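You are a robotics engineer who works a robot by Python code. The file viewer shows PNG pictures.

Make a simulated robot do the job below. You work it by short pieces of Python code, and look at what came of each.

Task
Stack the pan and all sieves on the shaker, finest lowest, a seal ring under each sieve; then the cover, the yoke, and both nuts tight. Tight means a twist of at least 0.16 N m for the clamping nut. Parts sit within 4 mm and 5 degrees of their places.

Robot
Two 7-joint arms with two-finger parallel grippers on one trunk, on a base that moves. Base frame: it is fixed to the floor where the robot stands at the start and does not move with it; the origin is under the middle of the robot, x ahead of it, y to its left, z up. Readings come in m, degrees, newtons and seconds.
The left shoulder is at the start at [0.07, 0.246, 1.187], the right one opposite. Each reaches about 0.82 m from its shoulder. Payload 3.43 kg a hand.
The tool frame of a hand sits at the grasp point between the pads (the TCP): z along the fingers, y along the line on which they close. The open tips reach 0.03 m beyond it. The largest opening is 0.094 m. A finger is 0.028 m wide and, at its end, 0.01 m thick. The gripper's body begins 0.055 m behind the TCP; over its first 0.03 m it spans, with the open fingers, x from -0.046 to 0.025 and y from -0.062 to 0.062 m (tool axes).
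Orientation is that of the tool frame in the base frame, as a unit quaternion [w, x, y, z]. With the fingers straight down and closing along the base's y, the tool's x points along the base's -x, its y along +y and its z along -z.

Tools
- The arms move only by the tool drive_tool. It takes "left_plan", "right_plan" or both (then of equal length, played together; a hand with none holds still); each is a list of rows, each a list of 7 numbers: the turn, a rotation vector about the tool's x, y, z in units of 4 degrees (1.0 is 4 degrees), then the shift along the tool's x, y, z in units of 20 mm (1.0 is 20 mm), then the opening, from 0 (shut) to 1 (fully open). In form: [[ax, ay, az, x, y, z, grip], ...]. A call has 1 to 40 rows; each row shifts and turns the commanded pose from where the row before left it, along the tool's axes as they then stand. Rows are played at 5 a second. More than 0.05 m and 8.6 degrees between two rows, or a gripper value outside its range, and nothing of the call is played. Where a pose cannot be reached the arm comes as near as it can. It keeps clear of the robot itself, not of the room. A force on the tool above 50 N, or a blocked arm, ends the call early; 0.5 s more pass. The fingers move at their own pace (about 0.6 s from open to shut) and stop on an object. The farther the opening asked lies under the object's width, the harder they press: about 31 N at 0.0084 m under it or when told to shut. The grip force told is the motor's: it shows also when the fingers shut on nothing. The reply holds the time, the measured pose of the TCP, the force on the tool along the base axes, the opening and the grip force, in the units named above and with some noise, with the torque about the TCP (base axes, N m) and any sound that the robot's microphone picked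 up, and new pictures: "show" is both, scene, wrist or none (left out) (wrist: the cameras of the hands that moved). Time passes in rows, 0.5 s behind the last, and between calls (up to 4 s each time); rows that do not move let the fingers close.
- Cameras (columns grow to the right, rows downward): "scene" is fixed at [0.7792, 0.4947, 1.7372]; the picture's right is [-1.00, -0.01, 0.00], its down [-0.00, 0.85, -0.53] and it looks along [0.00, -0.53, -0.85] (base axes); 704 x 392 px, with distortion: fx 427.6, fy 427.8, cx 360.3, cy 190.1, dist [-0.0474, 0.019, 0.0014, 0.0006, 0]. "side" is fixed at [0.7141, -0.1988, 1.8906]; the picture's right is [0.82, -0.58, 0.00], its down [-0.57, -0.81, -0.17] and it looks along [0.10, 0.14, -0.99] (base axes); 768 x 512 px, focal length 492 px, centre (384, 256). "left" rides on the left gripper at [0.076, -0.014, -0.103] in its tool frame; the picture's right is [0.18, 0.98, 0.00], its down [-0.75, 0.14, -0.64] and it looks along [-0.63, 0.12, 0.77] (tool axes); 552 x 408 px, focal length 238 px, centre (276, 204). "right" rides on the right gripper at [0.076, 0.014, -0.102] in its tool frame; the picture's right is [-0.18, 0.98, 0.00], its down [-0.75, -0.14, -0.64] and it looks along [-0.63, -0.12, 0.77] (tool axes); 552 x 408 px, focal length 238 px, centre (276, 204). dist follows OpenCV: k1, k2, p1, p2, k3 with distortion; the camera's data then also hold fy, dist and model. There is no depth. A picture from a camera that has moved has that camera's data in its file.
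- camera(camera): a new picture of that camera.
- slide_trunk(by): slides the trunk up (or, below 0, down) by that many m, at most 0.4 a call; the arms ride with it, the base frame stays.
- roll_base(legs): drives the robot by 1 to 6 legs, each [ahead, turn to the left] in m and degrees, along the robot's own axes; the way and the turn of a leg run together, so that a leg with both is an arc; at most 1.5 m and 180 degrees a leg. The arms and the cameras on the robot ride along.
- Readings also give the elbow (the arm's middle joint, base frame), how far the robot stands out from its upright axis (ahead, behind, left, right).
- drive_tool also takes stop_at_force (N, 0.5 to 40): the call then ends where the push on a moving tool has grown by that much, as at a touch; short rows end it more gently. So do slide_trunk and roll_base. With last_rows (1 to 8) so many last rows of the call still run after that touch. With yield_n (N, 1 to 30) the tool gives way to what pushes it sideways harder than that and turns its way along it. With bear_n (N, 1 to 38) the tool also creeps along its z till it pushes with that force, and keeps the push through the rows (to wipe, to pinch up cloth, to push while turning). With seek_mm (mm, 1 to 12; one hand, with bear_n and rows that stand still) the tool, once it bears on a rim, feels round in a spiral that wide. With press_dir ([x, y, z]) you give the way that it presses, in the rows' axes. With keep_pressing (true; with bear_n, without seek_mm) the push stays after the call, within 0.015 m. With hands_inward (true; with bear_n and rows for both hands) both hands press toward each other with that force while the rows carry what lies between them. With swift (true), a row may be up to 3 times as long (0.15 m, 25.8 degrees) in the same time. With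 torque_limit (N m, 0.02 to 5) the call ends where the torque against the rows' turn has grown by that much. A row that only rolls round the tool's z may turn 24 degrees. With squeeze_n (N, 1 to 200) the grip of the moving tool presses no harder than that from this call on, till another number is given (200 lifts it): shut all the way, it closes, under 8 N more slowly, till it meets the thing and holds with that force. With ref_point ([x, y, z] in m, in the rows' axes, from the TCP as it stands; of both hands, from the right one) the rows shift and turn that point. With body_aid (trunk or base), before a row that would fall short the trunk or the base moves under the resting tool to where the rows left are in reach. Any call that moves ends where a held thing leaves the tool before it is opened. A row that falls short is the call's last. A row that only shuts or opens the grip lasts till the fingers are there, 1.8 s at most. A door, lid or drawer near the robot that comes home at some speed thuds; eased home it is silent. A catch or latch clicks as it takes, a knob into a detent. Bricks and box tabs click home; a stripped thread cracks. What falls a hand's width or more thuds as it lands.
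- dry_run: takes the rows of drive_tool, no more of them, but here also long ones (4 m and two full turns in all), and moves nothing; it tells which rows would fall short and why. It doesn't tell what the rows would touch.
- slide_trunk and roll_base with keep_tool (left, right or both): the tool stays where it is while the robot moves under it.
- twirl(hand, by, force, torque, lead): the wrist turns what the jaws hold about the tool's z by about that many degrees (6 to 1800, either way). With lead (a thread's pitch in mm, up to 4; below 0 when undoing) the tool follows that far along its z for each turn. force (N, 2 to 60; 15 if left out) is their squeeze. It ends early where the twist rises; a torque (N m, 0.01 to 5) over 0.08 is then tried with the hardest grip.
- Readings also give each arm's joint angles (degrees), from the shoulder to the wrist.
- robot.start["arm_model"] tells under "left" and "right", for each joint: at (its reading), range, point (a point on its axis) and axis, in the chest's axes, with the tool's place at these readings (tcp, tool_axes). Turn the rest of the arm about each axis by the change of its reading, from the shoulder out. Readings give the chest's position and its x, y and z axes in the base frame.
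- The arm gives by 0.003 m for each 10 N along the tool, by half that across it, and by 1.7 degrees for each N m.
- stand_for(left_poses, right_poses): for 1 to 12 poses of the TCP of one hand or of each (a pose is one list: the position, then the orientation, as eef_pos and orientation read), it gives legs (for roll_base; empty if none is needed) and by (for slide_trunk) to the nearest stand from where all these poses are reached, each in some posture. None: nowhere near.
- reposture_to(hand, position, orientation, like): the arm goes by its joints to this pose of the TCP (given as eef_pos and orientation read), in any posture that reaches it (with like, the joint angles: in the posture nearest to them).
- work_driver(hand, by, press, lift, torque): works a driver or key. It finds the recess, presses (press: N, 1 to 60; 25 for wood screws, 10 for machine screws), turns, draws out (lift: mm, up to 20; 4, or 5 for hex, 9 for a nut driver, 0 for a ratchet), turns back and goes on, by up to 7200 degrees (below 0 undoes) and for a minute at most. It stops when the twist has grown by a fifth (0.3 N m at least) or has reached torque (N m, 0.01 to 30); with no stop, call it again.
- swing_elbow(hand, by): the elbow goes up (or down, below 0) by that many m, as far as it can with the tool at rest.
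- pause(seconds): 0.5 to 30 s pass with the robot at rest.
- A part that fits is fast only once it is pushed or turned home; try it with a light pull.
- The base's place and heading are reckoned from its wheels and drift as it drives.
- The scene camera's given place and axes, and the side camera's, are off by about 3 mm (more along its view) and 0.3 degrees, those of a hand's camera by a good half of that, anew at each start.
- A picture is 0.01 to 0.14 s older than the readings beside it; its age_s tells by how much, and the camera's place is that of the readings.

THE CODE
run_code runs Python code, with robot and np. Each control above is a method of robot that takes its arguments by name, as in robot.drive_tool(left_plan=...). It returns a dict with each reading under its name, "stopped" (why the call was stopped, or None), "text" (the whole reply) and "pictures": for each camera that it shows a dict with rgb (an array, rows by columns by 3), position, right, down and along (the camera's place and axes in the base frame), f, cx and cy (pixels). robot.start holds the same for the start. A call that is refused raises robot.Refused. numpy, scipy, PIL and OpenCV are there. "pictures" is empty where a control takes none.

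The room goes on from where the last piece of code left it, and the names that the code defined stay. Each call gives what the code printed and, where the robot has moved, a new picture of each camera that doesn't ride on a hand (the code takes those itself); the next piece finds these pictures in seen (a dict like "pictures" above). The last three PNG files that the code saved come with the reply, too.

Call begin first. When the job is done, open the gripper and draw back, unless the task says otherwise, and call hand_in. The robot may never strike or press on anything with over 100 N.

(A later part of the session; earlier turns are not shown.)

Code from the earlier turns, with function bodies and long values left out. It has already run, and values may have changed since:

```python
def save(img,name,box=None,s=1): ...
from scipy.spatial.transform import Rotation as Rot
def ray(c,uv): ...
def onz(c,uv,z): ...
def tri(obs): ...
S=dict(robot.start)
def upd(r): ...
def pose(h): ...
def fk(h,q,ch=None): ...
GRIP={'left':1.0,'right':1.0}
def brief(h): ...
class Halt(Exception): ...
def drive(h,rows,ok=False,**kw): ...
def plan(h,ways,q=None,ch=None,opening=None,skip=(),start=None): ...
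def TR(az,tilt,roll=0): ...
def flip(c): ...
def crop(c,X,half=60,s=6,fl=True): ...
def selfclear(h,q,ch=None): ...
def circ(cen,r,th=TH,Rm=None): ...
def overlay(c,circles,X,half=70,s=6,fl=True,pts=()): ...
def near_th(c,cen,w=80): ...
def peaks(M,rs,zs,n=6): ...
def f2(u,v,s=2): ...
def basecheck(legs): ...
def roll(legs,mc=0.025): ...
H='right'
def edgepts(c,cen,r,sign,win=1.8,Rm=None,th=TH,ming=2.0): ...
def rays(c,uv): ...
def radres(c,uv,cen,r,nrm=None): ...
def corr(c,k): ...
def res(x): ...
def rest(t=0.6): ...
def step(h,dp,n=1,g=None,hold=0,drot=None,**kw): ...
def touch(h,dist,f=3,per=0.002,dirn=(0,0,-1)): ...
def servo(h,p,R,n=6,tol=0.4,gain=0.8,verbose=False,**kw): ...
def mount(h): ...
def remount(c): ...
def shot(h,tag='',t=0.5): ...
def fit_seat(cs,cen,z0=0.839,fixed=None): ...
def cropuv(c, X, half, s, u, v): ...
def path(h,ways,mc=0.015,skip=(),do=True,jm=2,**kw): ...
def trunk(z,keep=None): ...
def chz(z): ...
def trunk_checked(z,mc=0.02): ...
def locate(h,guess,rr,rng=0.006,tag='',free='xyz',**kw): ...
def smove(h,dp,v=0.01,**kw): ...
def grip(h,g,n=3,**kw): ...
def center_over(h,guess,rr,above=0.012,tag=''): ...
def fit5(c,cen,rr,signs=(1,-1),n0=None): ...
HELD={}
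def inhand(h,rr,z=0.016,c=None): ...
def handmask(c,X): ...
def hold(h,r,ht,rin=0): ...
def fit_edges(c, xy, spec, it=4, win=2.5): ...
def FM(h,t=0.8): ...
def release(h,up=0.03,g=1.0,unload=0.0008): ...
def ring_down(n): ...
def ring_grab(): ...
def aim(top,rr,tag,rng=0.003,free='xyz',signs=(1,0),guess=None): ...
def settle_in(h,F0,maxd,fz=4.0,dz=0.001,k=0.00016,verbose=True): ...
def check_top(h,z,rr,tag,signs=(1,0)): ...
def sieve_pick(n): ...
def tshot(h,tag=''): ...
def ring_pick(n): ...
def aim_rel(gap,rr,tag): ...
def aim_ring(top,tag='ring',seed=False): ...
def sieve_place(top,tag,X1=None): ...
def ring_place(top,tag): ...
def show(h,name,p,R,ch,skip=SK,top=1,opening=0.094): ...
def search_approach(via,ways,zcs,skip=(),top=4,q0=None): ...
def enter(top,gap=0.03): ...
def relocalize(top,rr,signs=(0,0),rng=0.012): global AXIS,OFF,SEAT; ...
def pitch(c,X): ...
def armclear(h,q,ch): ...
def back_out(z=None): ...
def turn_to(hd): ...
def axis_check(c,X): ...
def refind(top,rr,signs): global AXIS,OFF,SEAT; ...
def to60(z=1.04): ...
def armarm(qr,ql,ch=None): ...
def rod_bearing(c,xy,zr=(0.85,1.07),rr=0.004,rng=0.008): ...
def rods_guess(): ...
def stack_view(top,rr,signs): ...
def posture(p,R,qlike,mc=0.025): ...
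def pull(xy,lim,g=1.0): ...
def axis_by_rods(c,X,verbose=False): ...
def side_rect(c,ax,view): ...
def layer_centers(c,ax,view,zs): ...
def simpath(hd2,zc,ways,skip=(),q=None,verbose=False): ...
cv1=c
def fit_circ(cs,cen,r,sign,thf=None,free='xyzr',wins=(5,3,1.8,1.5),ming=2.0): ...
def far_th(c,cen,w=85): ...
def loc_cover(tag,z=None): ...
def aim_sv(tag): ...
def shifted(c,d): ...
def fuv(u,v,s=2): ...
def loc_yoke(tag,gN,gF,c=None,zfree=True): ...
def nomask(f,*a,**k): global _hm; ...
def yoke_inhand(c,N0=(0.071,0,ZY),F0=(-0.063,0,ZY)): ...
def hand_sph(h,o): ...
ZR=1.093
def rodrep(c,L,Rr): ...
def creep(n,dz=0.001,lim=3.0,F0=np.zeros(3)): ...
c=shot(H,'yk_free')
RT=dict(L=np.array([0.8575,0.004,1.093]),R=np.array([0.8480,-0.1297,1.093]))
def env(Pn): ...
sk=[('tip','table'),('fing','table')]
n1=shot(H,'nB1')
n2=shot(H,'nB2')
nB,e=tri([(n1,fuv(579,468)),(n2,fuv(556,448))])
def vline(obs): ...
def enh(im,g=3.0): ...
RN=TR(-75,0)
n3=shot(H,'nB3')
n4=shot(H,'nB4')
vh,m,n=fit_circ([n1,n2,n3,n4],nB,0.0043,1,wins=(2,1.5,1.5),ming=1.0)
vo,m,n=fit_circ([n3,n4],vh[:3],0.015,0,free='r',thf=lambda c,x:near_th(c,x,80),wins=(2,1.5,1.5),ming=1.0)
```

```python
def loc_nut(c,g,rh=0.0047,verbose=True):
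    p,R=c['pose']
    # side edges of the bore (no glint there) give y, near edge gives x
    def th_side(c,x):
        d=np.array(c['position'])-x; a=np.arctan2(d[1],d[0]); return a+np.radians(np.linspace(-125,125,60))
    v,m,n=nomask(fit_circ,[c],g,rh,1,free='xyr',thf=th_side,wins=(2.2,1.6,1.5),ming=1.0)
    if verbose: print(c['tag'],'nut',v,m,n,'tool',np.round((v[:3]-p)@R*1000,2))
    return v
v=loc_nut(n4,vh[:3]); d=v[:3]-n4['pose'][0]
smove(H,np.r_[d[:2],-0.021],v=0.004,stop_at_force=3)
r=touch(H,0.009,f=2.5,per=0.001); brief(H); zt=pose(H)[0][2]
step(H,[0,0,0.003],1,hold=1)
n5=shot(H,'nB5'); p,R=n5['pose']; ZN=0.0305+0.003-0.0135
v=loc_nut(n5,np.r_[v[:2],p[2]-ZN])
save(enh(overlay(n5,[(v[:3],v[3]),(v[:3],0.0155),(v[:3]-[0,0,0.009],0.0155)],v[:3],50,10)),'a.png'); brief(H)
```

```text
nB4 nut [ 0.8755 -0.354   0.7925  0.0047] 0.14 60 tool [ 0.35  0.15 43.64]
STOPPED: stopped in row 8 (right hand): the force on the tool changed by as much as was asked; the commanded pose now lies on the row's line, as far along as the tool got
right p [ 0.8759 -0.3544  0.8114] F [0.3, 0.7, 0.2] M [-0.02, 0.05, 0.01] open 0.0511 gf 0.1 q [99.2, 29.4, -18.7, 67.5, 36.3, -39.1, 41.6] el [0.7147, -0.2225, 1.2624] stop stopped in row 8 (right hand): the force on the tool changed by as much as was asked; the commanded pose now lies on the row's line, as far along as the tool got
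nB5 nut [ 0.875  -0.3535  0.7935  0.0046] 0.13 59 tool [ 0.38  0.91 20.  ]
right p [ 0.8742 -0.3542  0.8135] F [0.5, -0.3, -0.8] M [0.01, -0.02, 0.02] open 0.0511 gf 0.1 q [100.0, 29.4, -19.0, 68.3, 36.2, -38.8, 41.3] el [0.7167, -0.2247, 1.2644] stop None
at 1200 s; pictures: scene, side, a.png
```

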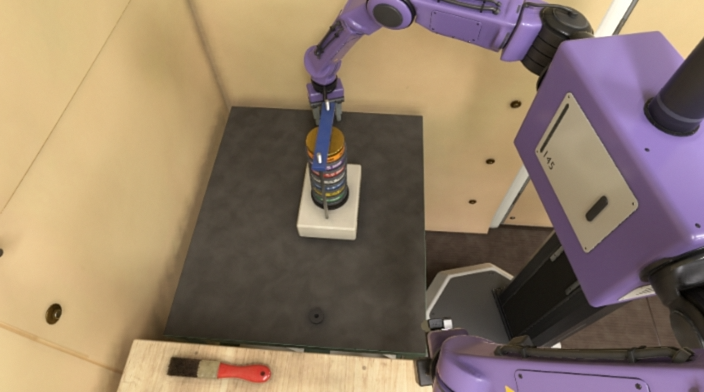

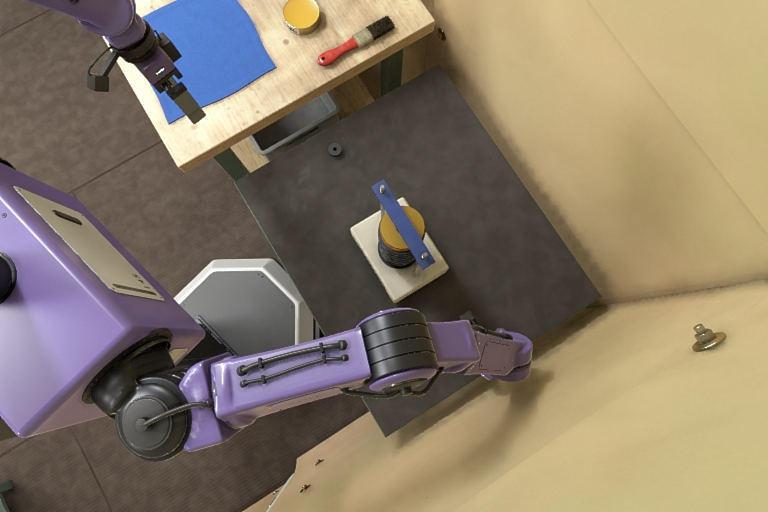

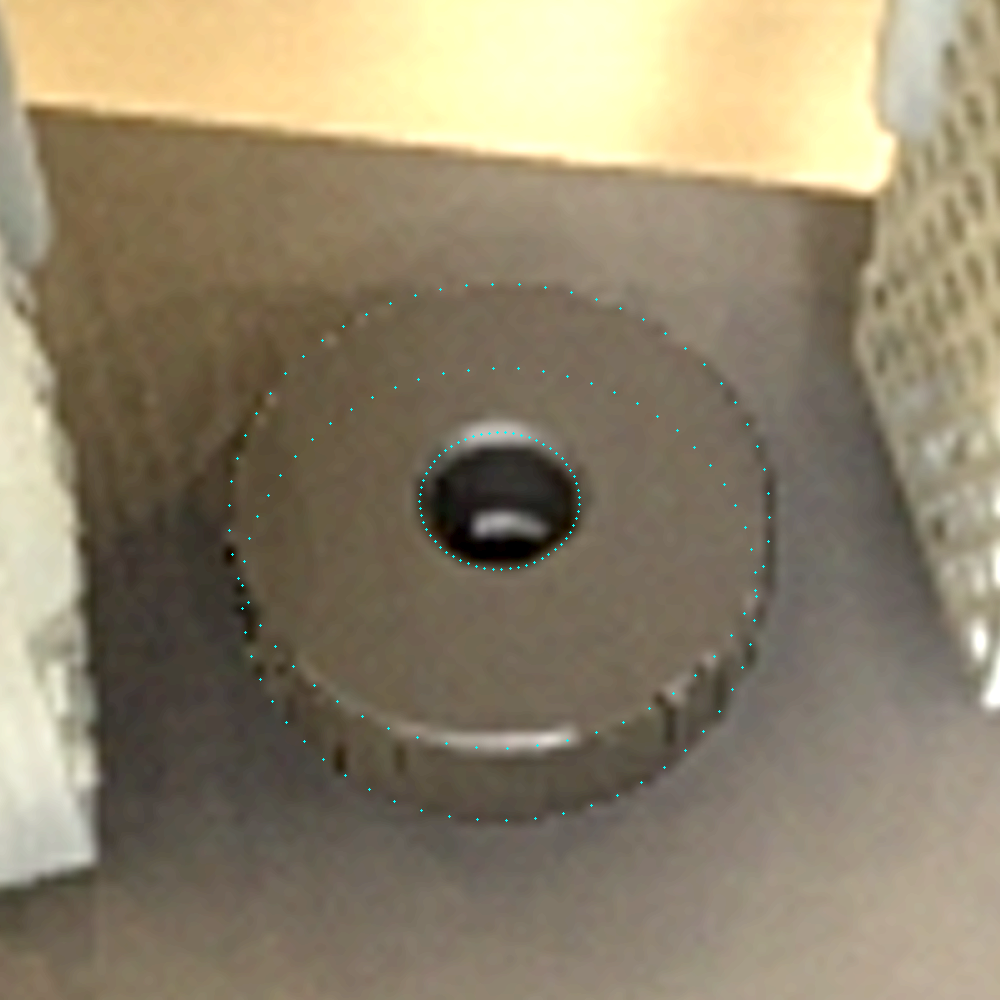

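```python
step(H,R@np.array([0.0001,0.0006,0]),1,hold=1)
grip(H,0.0,6,squeeze_n=18); brief(H)
if not 0.027<S[H+'_opening']<0.034: raise Halt('nut width')
smove(H,[0,0.001,0.008],v=0.003); smove(H,[0,0.03,0.04],v=0.01)
n6=shot(H,'nB6'); p,R=n6['pose']
v=loc_nut(n6,p+R@[0,0,ZN]); NT=(v[:3]-p)@R
save(enh(overlay(n6,[(v[:3],v[3]),(v[:3],0.0155),(v[:3]-[0,0,0.009],0.0155)],v[:3],50,10)),'a.png'); brief(H)
HELD.clear(); HELD['t']=np.array([0,0,ZN]); hold(H,0.016,0.0135)
```

```text
right p [ 0.8767 -0.3531  0.8125] F [-0.7, -0.1, 0.6] M [-0.01, 0.0, -0.03] open 0.031 gf 18.3 q [99.7, 29.3, -18.8, 67.8, 36.3, -39.1, 41.6] el [0.7159, -0.2204, 1.2659] stop None
nB6 nut [ 0.8769 -0.3222  0.8404  0.0049] 0.19 52 tool [-0.18  0.39 20.  ]
right p [ 0.8765 -0.3222  0.8604] F [-0.2, 0.2, -0.7] M [0.01, 0.03, -0.01] open 0.031 gf 17.7 q [110.8, 24.0, -22.7, 79.7, 35.2, -37.7, 43.3] el [0.7168, -0.2042, 1.3179] stop None
at 1206 s; pictures: scene, side, a.png
```

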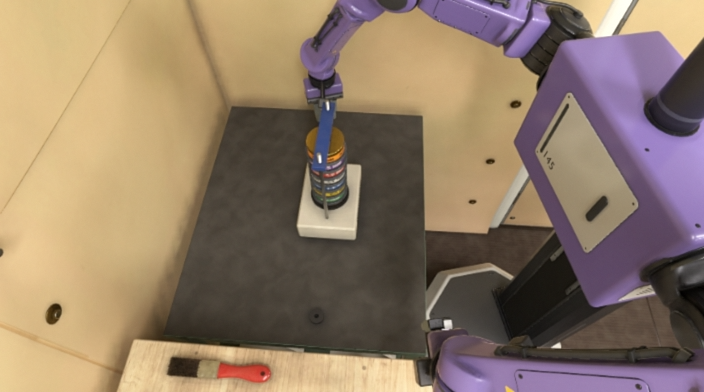

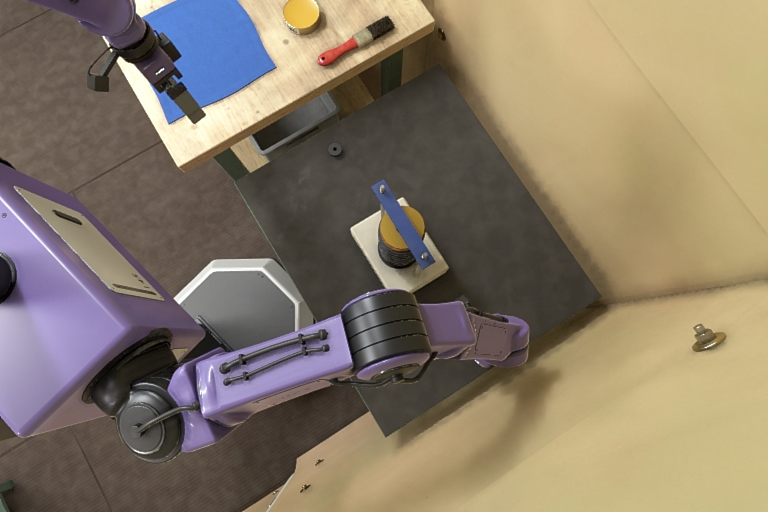

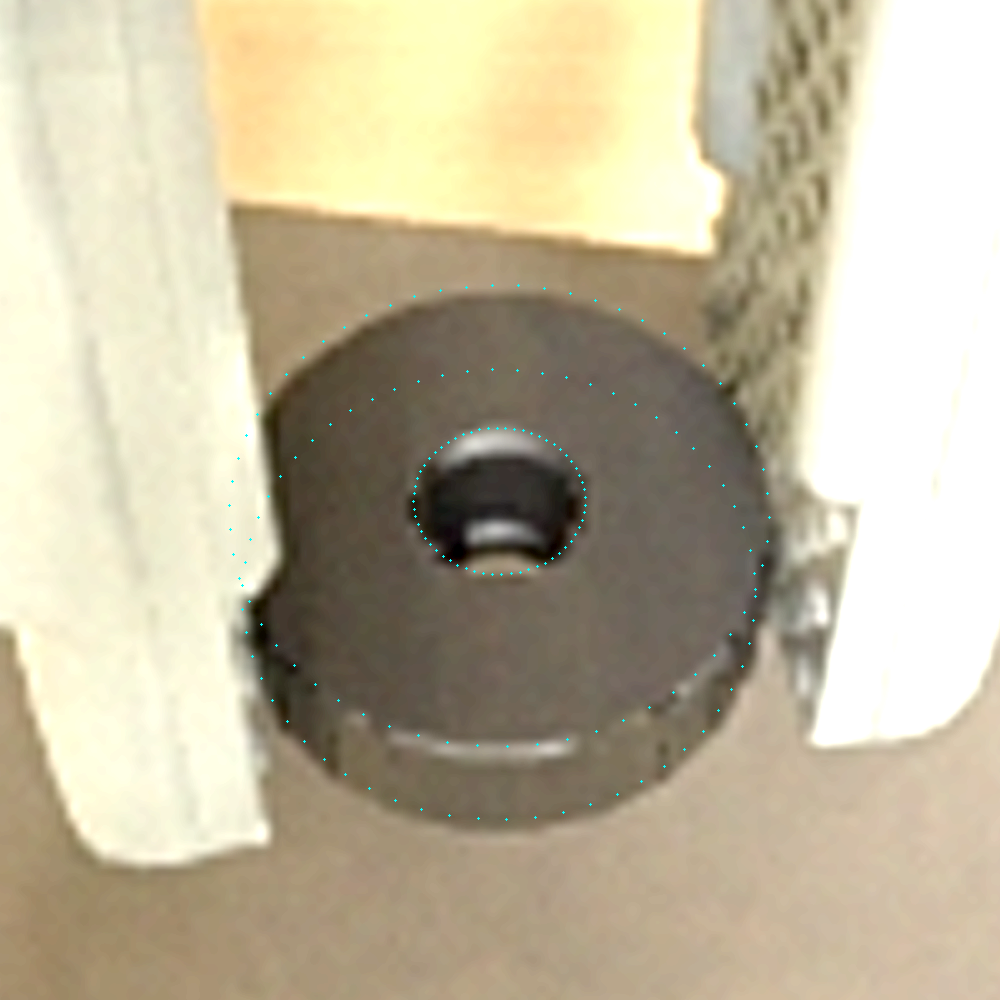

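```python
NT=np.array([0.00015,0.00045,0.020])
RN2=TR(40,0); hov=np.r_[RT['R'][:2],1.139]-RN2@[0.022,0,0]
ways=[([0.84,-0.285,0.93],TR(-40,0)),([0.77,-0.24,0.98],TR(-10,0)),([0.745,-0.17,1.04],TR(10,0)),([0.775,-0.15,1.10],TR(25,0)),([0.815,-0.135,1.135],RN2),(hov,RN2)]
path(H,ways,mc=0.007,v=0.016,jm=1.5); brief(H)
c=shot(H,'nR1'); r1=c; T=RT['R']
save(flip(c),'a.png',s=2); save(overlay(c,[(T,0.003),(T-[0,0,0.0232],0.005)],T,30,16),'b.png')
```

```text
path (0.0061, 'held', 'rodR') jm 1 err 0.0000 [159.  11.  -5. 106.   6. -62. -15.]
Traceback (most recent call last):
  File "code147", line 4, in <module>
    path(H,ways,mc=0.007,v=0.016,jm=1.5); brief(H)
    ~~~~^^^^^^^^^^^^^^^^^^^^^^^^^^^^^^^^
  File "code35", line 6, in path
    if pl['cl'][0]<mc or pl['err']>0.003 or pl['jm']<jm: raise Halt('path refused')
                                                         ^^^^^^^^^^^^^^^^^^^^^^^^^^
Halt: path refused
at 1206 s; pictures: none, as the robot has not moved
```

```python
hov[2]=1.141
ways=[([0.84,-0.285,0.93],TR(-40,0)),([0.78,-0.24,0.98],TR(-10,0)),([0.775,-0.20,1.04],TR(10,0)),([0.795,-0.17,1.10],TR(25,0)),([0.82,-0.145,1.139],RN2),(hov,RN2)]
for i in range(2,7): path(H,ways[:i],do=False)
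path(H,ways,mc=0.007,v=0.016,jm=1.5); brief(H)
c=shot(H,'nR1'); r1=c; T=RT['R']
save(flip(c),'a.png',s=2); save(overlay(c,[(T,0.003),(T-[0,0,0.0232],0.005)],T,30,16),'b.png')
```

```text
path (0.0502, 'wrist', 'wallR') jm 23 err 0.0000 [147.  17. -25. 120.   8. -27.  -4.]
path (0.0427, 'body', 'yoke') jm 11 err 0.0000 [159.  12. -21. 126.   3. -35. -10.]
path (0.0296, 'held', 'yoke') jm 4 err 0.0000 [166.  11. -16. 122.   4. -49. -13.]
path (0.0167, 'held', 'rodR') jm 3 err 0.0000 [167.  12. -10. 116.   3. -59. -18.]
path (0.0093, 'held', 'rodR') jm 3 err 0.0000 [159.  11.  -5. 105.   7. -62. -15.]
path (0.0093, 'held', 'rodR') jm 3 err 0.0000 [159.  11.  -5. 105.   7. -62. -15.]
right p [ 0.8642 -0.1166  1.1419] F [-0.4, 0.1, -0.5] M [-0.02, -0.01, -0.01] open 0.031 gf 18.6 q [159.4, 11.0, -4.8, 105.3, 6.3, -62.5, -14.7] el [0.5786, -0.1519, 1.5063] stop None
at 1218 s; pictures: scene, side, a.png, b.png
```

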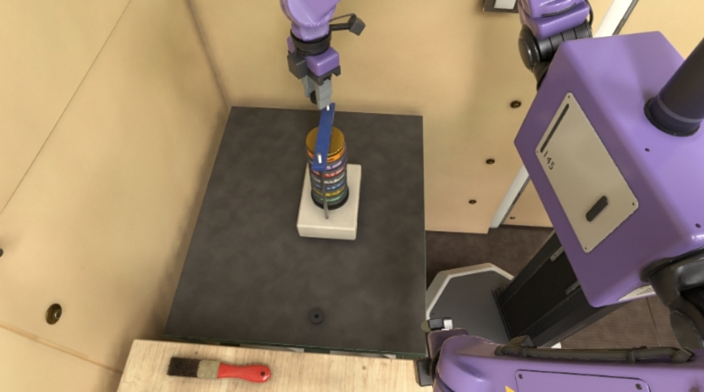

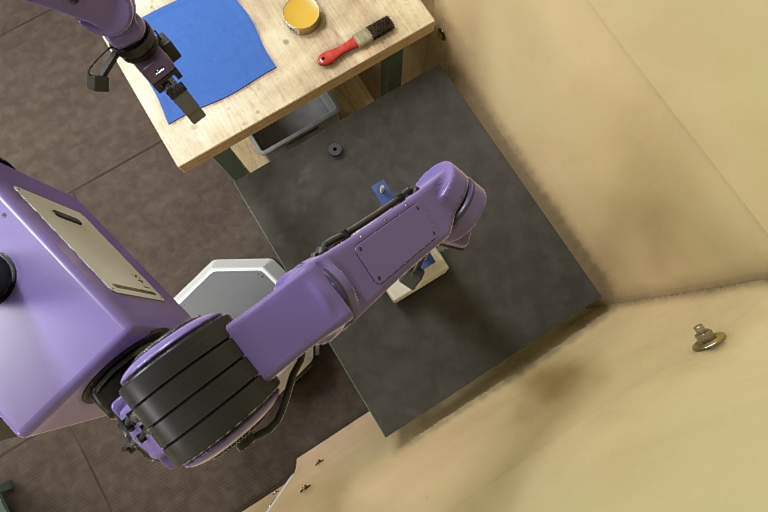

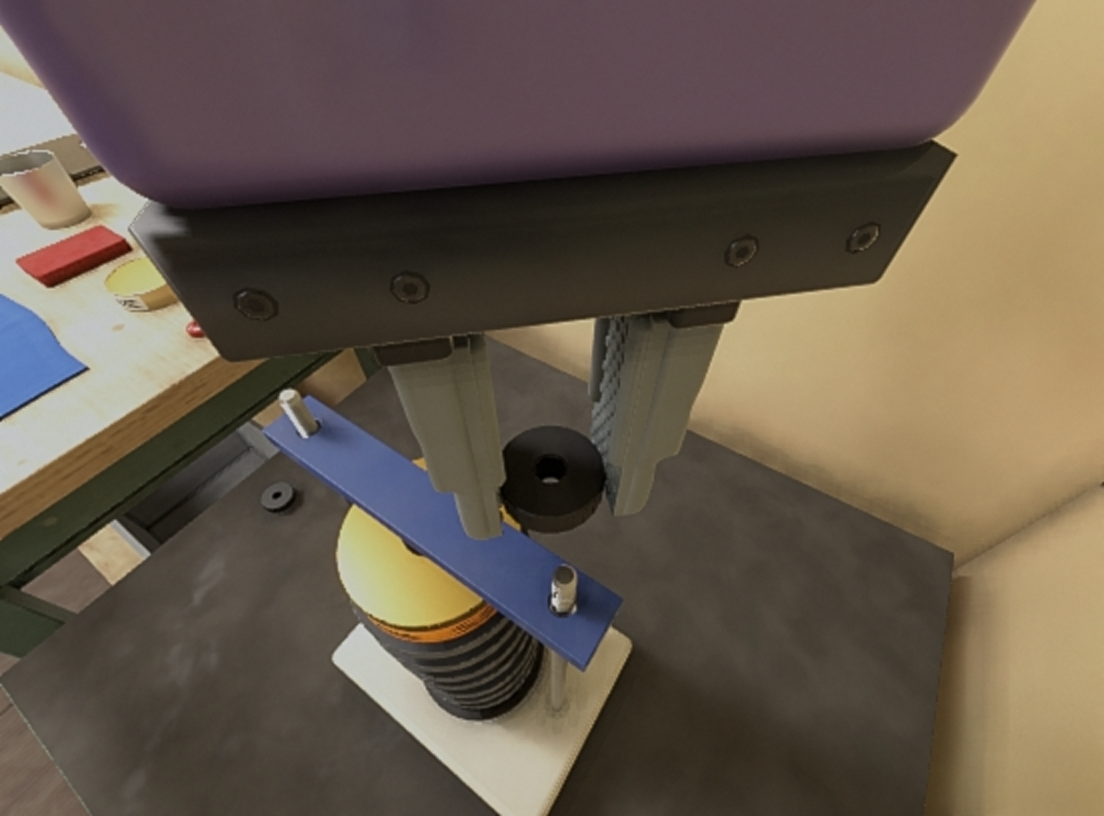

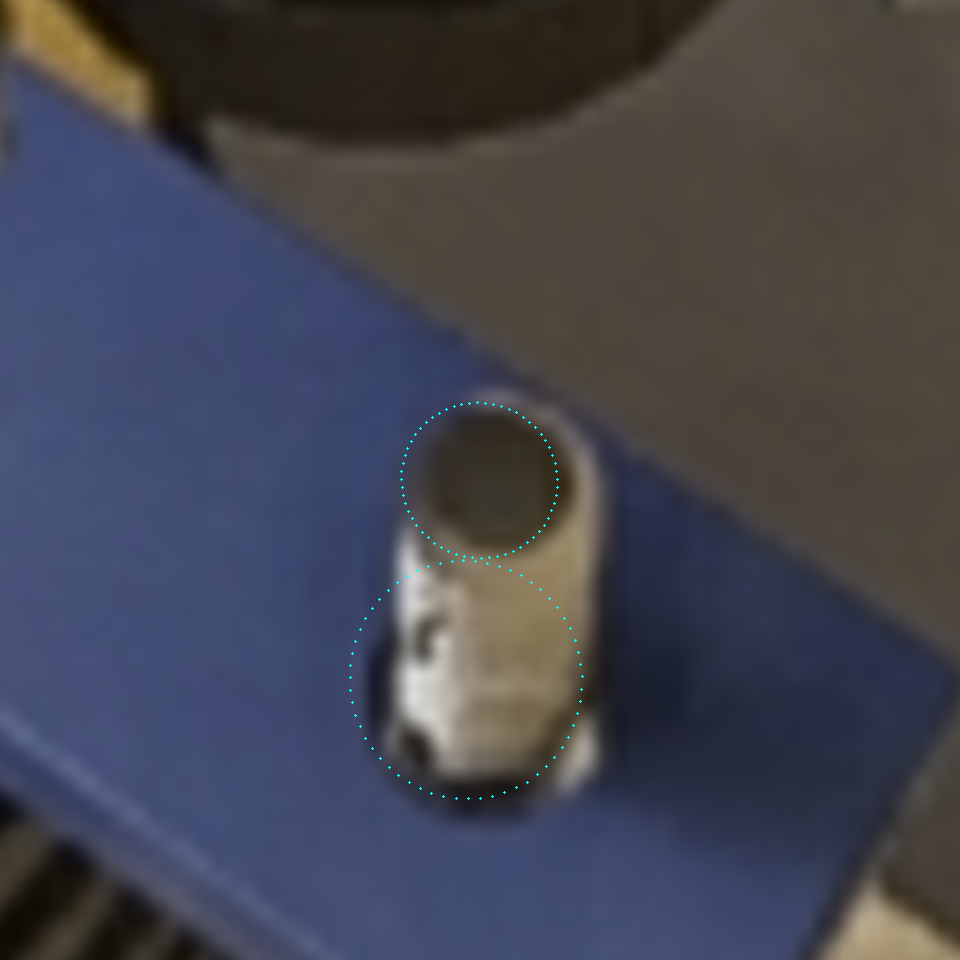

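```python
TLg=RT['L']
save(overlay(c,[(TLg,0.003)],TLg,16,24),'a.png')
vR=nomask(fit_circ,[c],onz(c,cropuv(c,T,30,16,498,480),ZR),0.0028,1,free='xyr',wins=(1.5,1.2,1.2)); print(vR)
save(overlay(c,[(vR[0][:3],vR[0][3]),(vR[0][:3]-[0,0,0.0012],0.004)],T,16,24),'b.png')
```

```text
(array([ 0.8483, -0.1304,  1.093 ,  0.0028]), 0.06, 118)
at 1218 s; pictures: a.png, b.png
```

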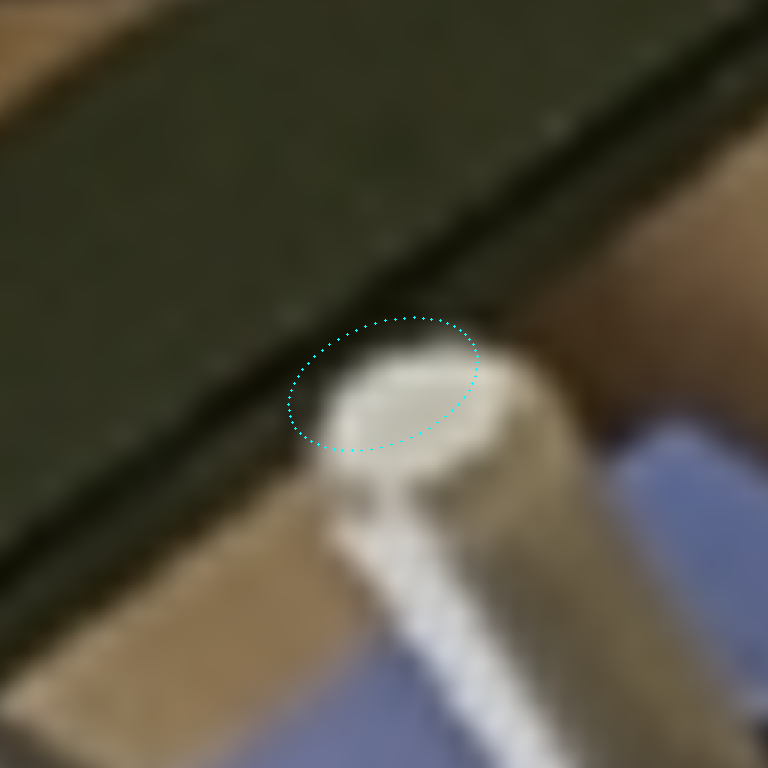

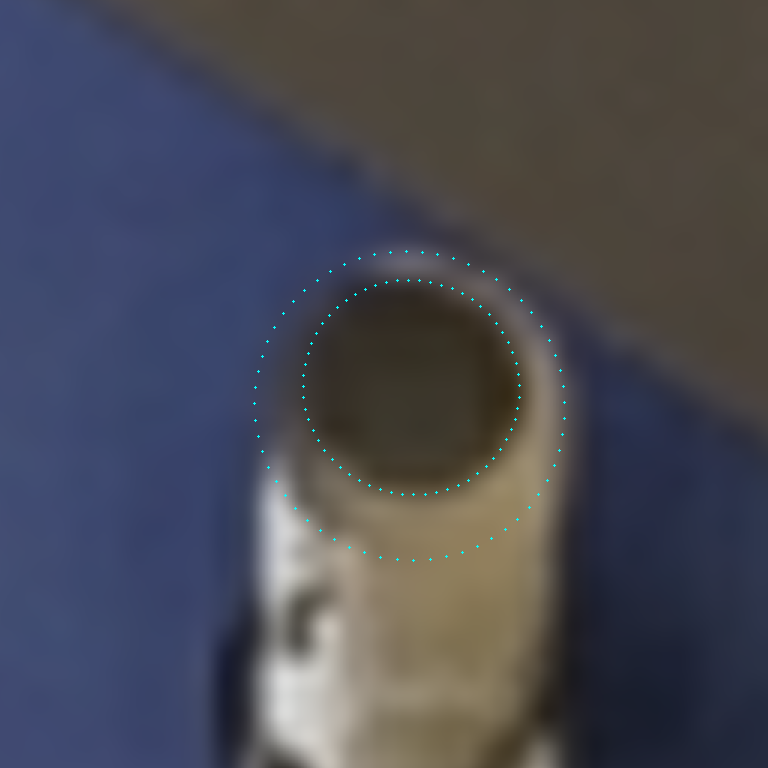

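```python
Lp=onz(c,cropuv(c,TLg,16,24,420,415),ZR); Rp=vR[0][:3]; cz=np.array(c['position'])
sp=np.linalg.norm((Lp-Rp)[:2]); k=0.134/sp; R3=cz+(Rp-cz)*k; print('sp',sp,'R',R3,'L',cz+(Lp-cz)*k)
Rt=Rp+(R3-Rp)*0.6; p,R=c['pose']; e=Rt-p-R@NT; print('target',Rt,'err',e*1000)
gap=p[2]-0.0335-Rt[2]; print('gap',gap)
smove(H,np.r_[e[:2],0],v=0.004,stop_at_force=3)
smove(H,[0,0,-(gap-0.004)],v=0.003,stop_at_force=3)
c=shot(H,'nR2'); p,R=c['pose']; brief(H)
save(enh(overlay(c,[(np.r_[(p+R@NT)[:2],zz],0.004) for zz in (1.085,1.0698)],p+R@(NT+[0,0,0.02]),40,12),1.8),'a.png')
```

```text
sp 0.13242113610293946 R [ 0.8489 -0.1301  1.0913] L [0.8578 0.0036 1.0913]
target [ 0.8486 -0.1302  1.092 ] err [-15.0004 -13.716  -30.1424]
gap 0.01664366353471136
right p [ 0.8492 -0.1308  1.1287] F [0.5, 0.1, 0.1] M [-0.06, 0.01, -0.02] open 0.031 gf 17.6 q [161.0, 12.0, -6.8, 109.5, 4.0, -59.0, -16.7] el [0.5727, -0.1615, 1.5083] stop None
at 1221 s; pictures: scene, side, a.png
```

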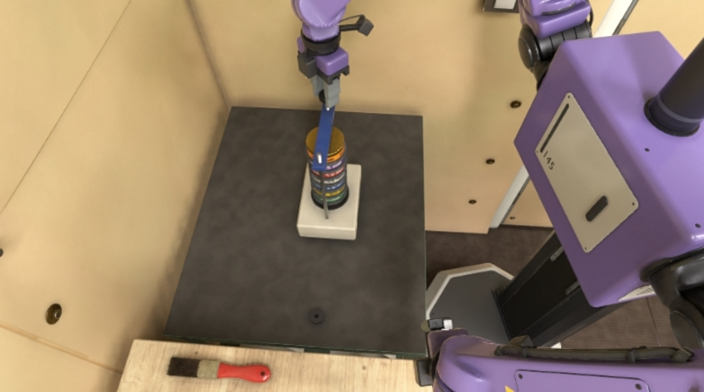

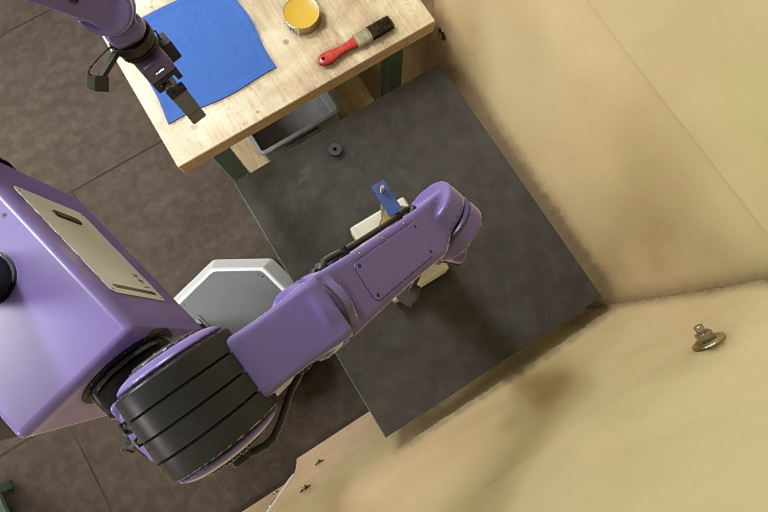

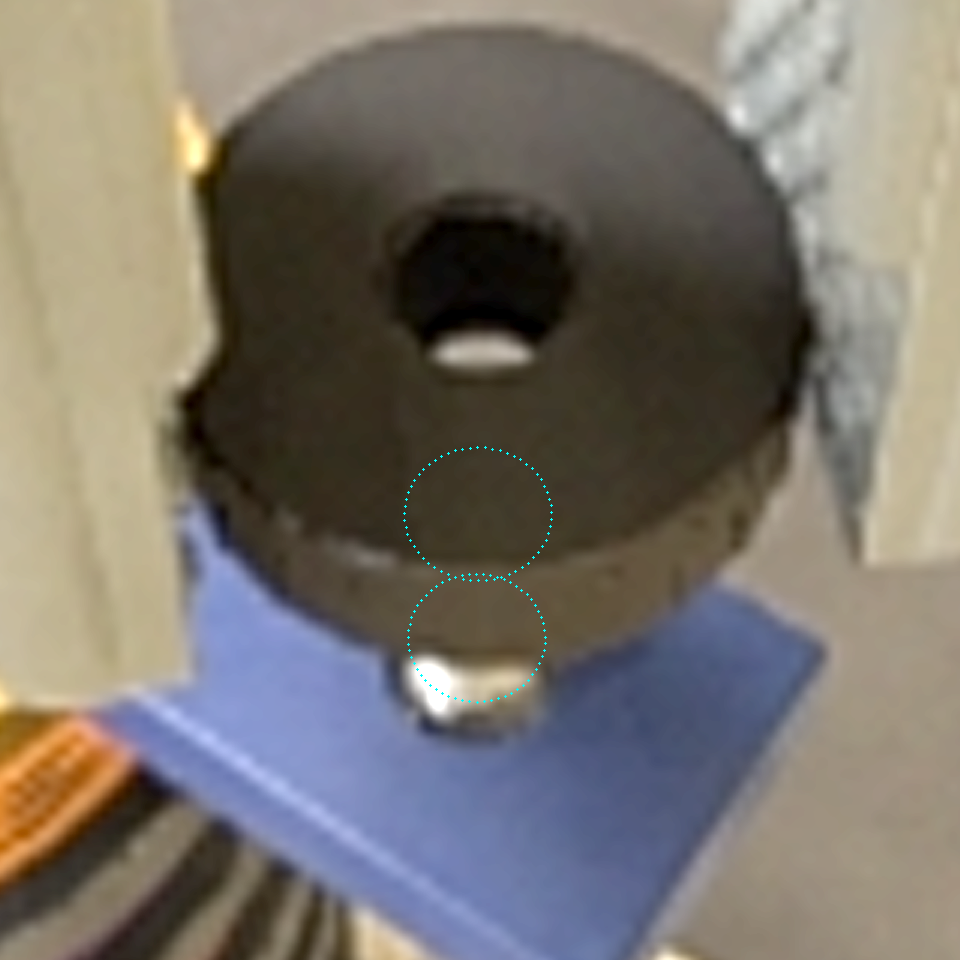

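```python
rest(1.5); F0=np.array(S[H+'_contact_force']); print(F0)
tot,F=settle_in(H,np.array([0,0,-0.3]),0.013,fz=3.0)
c=shot(H,'nR3'); p,R=c['pose']; brief(H)
save(enh(overlay(c,[(np.r_[(p+R@NT)[:2],zz],0.004) for zz in (1.0698,)],p+R@(NT+[0,0,0.02]),40,12),1.8),'a.png')
```

```text
[-0.4  0.  -0.6]
   z1.1292 [ 0.  0. -1.] F[-0.1 -0.5 -0.2]
   z1.1271 [ 0.  0. -2.] F[ 0.2  0.4 -0.5]
   z1.1269 [ 0.  0. -3.] F[0.6 0.  1.1]
   z1.1253 [ 0.  0. -4.] F[-0.5 -0.5 -0.8]
   z1.1258 [ 0.  0. -5.] F[-0.3  0.5  0.5]
   z1.1228 [ 0.  0. -6.] F[ 0.  -0.3 -0.1]
   z1.1228 [ 0.  0. -7.] F[-0.5 -0.2  1.1]
   z1.1225 [ 0.  0. -8.] F[-0.4  0.4 -0.1]
   z1.1220 [ 0.  0. -9.] F[-1.   0.1 -0.7]
   z1.1203 [  0.   0. -10.] F[-0.4  0.3  0.3]
   z1.1190 [  0.   0. -11.] F[-0.2  0.8  0. ]
   z1.1189 [  0.   0. -12.] F[-1.  -0.2 -0.3]
   z1.1166 [  0.   0. -13.] F[-0.3  0.6  0.1] [-0.01, 0.04, 0.01]
right p [ 0.8489 -0.1308  1.1163] F [-0.5, 0.3, -0.6] M [0.02, 0.01, 0.0] open 0.031 gf 18.4 q [159.4, 12.2, -6.8, 109.8, 3.2, -56.7, -17.3] el [0.5798, -0.1616, 1.5053] stop None
at 1233 s; pictures: scene, side, a.png
```

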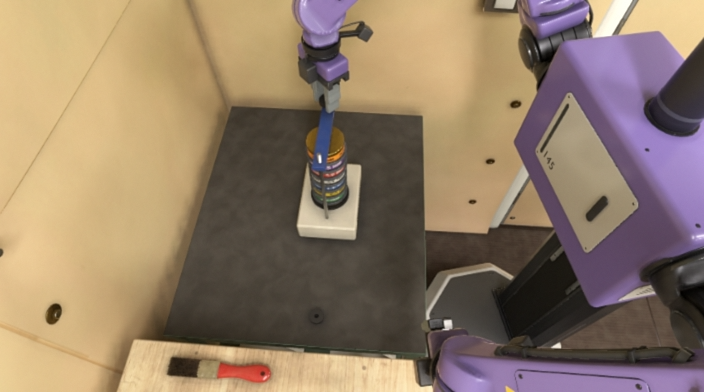

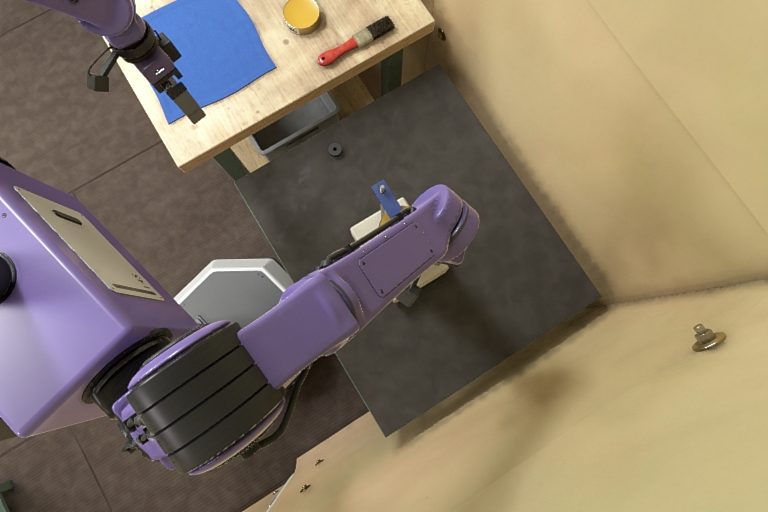

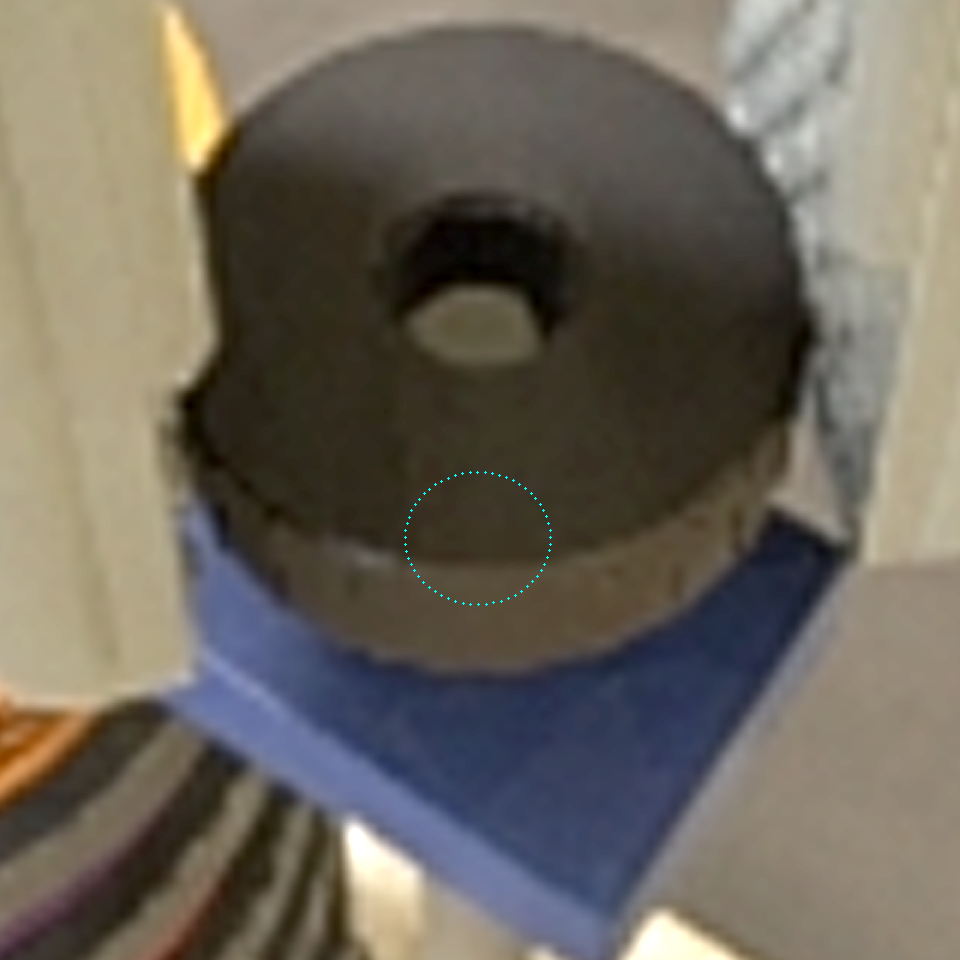

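```python
tot,F=settle_in(H,np.array([0,0,-0.3]),0.014,fz=3.0)
c=shot(H,'nR4'); p,R=c['pose']; brief(H)
save(enh(crop(c,p+R@(NT+[0,0,0.02]),40,12),1.8),'a.png')
```

```text
z1.1162 [ 0.  0. -1.] F[-0.6  0.1 -0.4]
   z1.1161 [ 0.  0. -2.] F[-0.7  0.   0.4]
   z1.1142 [ 0.  0. -3.] F[ 0.4 -0.2 -1.2]
   z1.1135 [ 0.  0. -4.] F[-0.2  0.9 -0.4]
   z1.1117 [ 0.  0. -5.] F[ 0.5  0.2 -0.4]
   z1.1114 [ 0.  0. -6.] F[-1.   1.3  0.9]
   z1.1114 [ 0.  0. -7.] F[-1.7 -0.1  3.4] [0.04, 0.07, -0.02]
right p [ 0.8488 -0.1301  1.1114] F [-1.5, 0.4, 3.7] M [0.05, 0.06, -0.02] open 0.031 gf 17.8 q [158.6, 12.3, -6.8, 109.9, 2.8, -55.7, -17.6] el [0.5856, -0.1606, 1.5052] stop None
at 1238 s; pictures: scene, side, a.png
```

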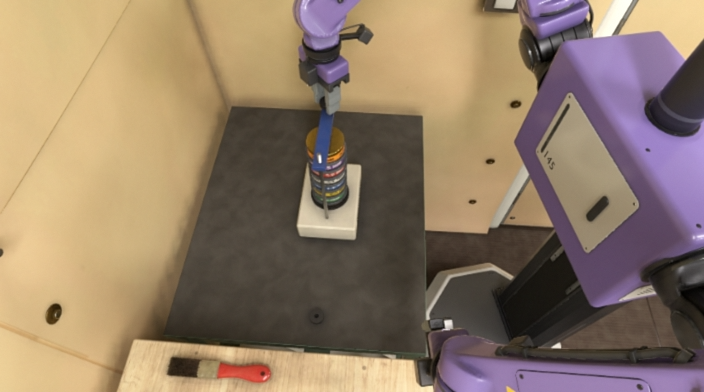

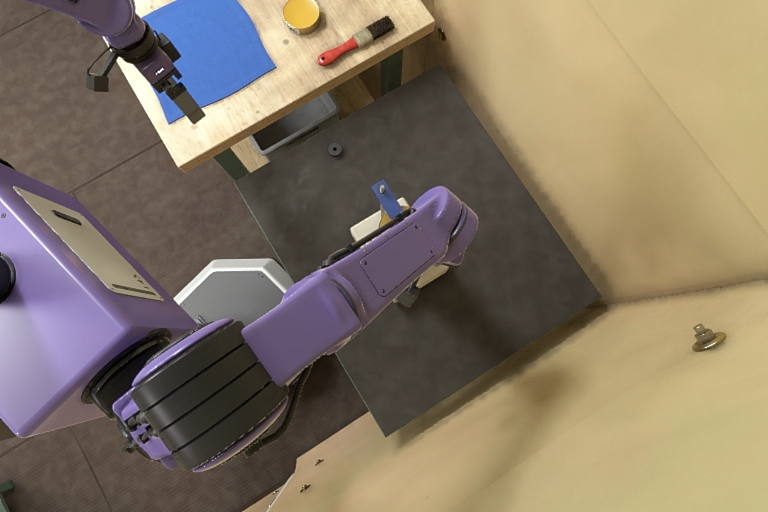

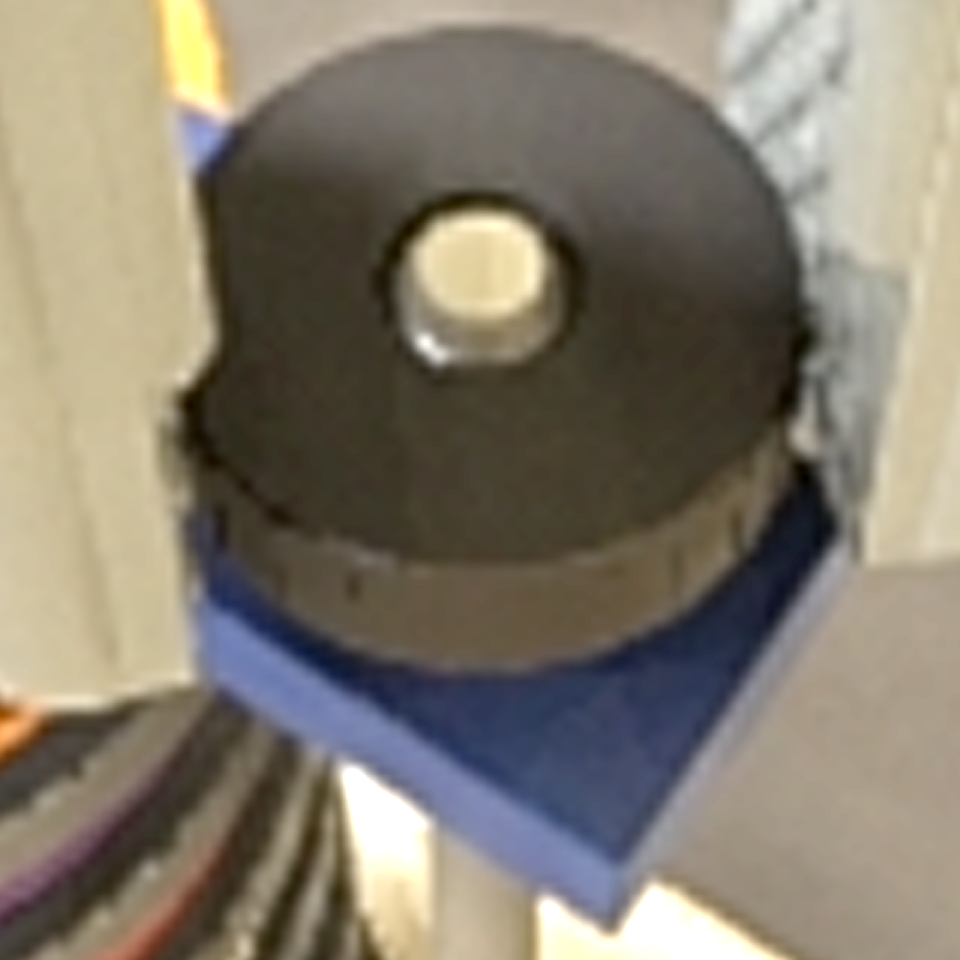

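```python
p,R=pose(H); print(np.degrees(Rot.from_matrix(R@RN2.T).as_rotvec()))
skn=[('held','*'),('tip','*'),('fing','*')]
for seq in ([85,130,175,220],[-5,-50,-95,-140]):
    for i in range(1,5):
        pl=plan(H,[(p,TR(a,0)) for a in seq[:i]],skip=skn); print(seq[i-1],pl['cl'],round(pl['jm']),round(pl['err'],4),np.round(pl['q']),np.round(fk(H,pl['q'])[2][3],3),round(selfclear(H,pl['q']),3))
```

```text
[ 0.0392 -0.1077  0.1327]
85 (0.0554, 'body', 'rodR') 11 0.0 [159.  24.  -1. 110. -13. -60. -49.] [ 0.584 -0.212  1.491] 0.171
130 (0.0554, 'body', 'rodR') 11 0.0 [159.  36.   7. 110. -25. -67. -81.] [ 0.586 -0.262  1.463] 0.203
175 (0.0402, 'upper', 'wallR') 11 0.0 [ 156.   47.   15.  110.  -34.  -77. -116.] [ 0.589 -0.301  1.428] 0.229
220 (0.0148, 'upper', 'wallR') 11 0.0 [ 151.   55.   24.  110.  -39.  -85. -153.] [ 0.592 -0.327  1.393] 0.245
-5 (0.0554, 'body', 'rodR') 12 0.0 [157.   2. -13. 110.  19. -55.  15.] [ 0.585 -0.109  1.508] 0.115
-50 (0.0554, 'body', 'rodR') 12 0.0 [154.  -7. -18. 110.  34. -57.  49.] [ 0.587 -0.064  1.5  ] 0.096
-95 (0.0554, 'body', 'rodR') 8 0.0 [151. -15. -24. 110.  47. -61.  86.] [ 0.589 -0.026  1.487] 0.084
-140 (0.0554, 'body', 'rodR') 2 0.0 [148. -21. -29. 110.  58. -65. 127.] [0.592 0.002 1.472] 0.08
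at 1238 s; pictures: none, as the robot has not moved
```

```python
def rollz(deg,dz=0.0,n=None,hold=3,**kw):
    n=int(np.ceil(abs(deg)/8)) if n is None else n
    rows=[[0,0,float(deg/n/4),0,0,float(dz/n/0.02),GRIP[H]]]*n+[[0,0,0,0,0,0,GRIP[H]]]*hold
    r=drive(H,rows,**kw); p,R=pose(H); az=np.degrees(np.arctan2(-R[1,0],-R[0,0]))
    print('az %.0f'%az,p,'F',S[H+'_contact_force'],'M',S[H+'_moment'],'open',S[H+'_opening'],np.round(S[H+'_joint angles'])); return r
for i in range(4):
    rollz(20,0.0001,ok=True,torque_limit=0.1)
    if S['stopped'] or np.linalg.norm(S[H+'_contact_force'])>9: break
print(S['text'])
```

```text
az 21 [ 0.8489 -0.1302  1.1113] F [-0.5, -0.9, 2.8] M [-0.02, 0.01, 0.05] open 0.031 [158.   8. -10. 110.  10. -55.  -4.]
az 0 [ 0.8489 -0.1305  1.1112] F [0.4, -0.9, 2.7] M [0.0, 0.02, 0.04] open 0.031 [157.   3. -12. 110.  17. -55.  11.]
az -20 [ 0.849  -0.1308  1.1102] F [0.1, -0.5, 3.4] M [-0.02, 0.05, -0.02] open 0.031 [156.  -1. -15. 110.  24. -55.  26.]
az -40 [ 0.8489 -0.131   1.1101] F [-1.9, 0.1, 2.9] M [-0.03, 0.02, -0.01] open 0.031 [155.  -5. -17. 110.  31. -56.  41.]
time_s: 1243.3
left_eef_pos: [0.6626, 0.3705, 1.0712]
left_orientation: [0.0, -0.055, 0.99, -0.131]
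left_contact_force: [-0.4, -0.2, 0.1]
left_mean force: [-0.15, -0.04, 0.09]
left_moment: [-0.05, 0.0, 0.03]
left_opening: 0.0939
left_gripper_force: 0.0
left_joint angles: [162.8, 19.1, 6.4, 131.7, 1.1, -40.0, 14.7]
left_elbow: [0.444, 0.4767, 1.5062]
right_eef_pos: [0.8489, -0.131, 1.1101]
right_orientation: [0.001, 0.341, 0.94, -0.001]
right_contact_force: [-1.9, 0.1, 2.9]
right_mean force: [-1.2, -0.36, 2.63]
right_moment: [-0.03, 0.02, -0.01]
right_opening: 0.031
right_gripper_force: 18.7
right_joint angles: [154.9, -5.2, -17.1, 109.9, 30.8, -56.3, 41.3]
right_elbow: [0.5871, -0.0776, 1.5]
right joints allow a turn about the tool's z of: [60.0, -290.0]
trunk travel left (down, up): [-0.833, 0.007]
robot x, y, heading: [0.3313, 0.1114, 10.4]
stands out: [0.52, 0.272, 0.403, 0.385]
chest position: [0.3295, 0.1096, 1.253]
chest axes: [[0.983, 0.1838, 0.0006], [-0.1838, 0.983, -0.0002], [-0.0006, 0.0001, 1.0]]
stops so far: 1
at 1243 s; pictures: scene, side
```

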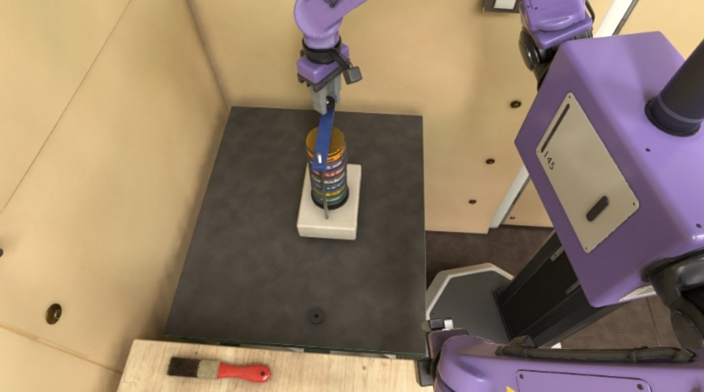

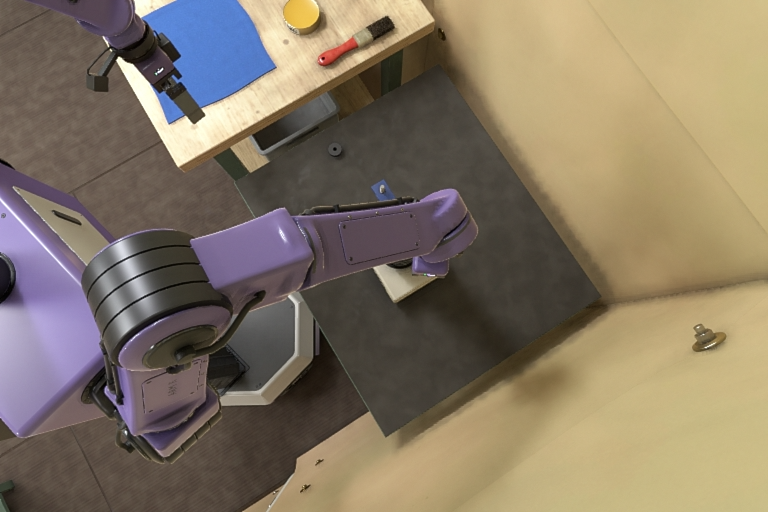

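```python
def nutview(tag,s=12):
    c=shot(H,tag); p,R=c['pose']; return c,enh(crop(c,p+R@[0,0,0.025],36,s),1.8)
ca,ia=nutview('nR5')
def twirl(by,force=12,torque=0.06,lead=2.0):
    kw=dict(hand=H,by=float(by),force=float(force),torque=float(torque))
    if lead: kw['lead']=float(lead)
    r=upd(robot.twirl(**kw)); p,R=pose(H); az=np.degrees(np.arctan2(-R[1,0],-R[0,0]))
    GRIP[H]=float(np.clip(S[H+'_opening']/0.094,0,1))
    print('\n'.join(l for l in r['text'].split('\n') if not l.startswith(('left','chest','stands','robot x','trunk travel')))); print('az %.0f'%az,'stopped:',r['stopped']); return r
r=twirl(360)
cb,ib=nutview('nR6'); save(np.hstack([ia,ib]),'a.png')
```

```text
time_s: 1272.1
right_eef_pos: [0.8484, -0.1308, 1.1087]
right_orientation: [0.0, 0.342, 0.94, -0.001]
right_contact_force: [-0.4, 0.0, 0.0]
right_mean force: [-0.31, 0.01, 0.13]
right_moment: [-0.04, 0.01, 0.06]
right_opening: 0.0479
right_gripper_force: 0.0
right_joint angles: [157.1, 3.4, -11.8, 110.1, 16.5, -54.7, 51.6]
right_elbow: [0.587, -0.1164, 1.5058]
stops so far: 1
fingers rolled: 360.0
strokes: 3
az -40 stopped: None
at 1273 s; pictures: scene, side, a.png
```

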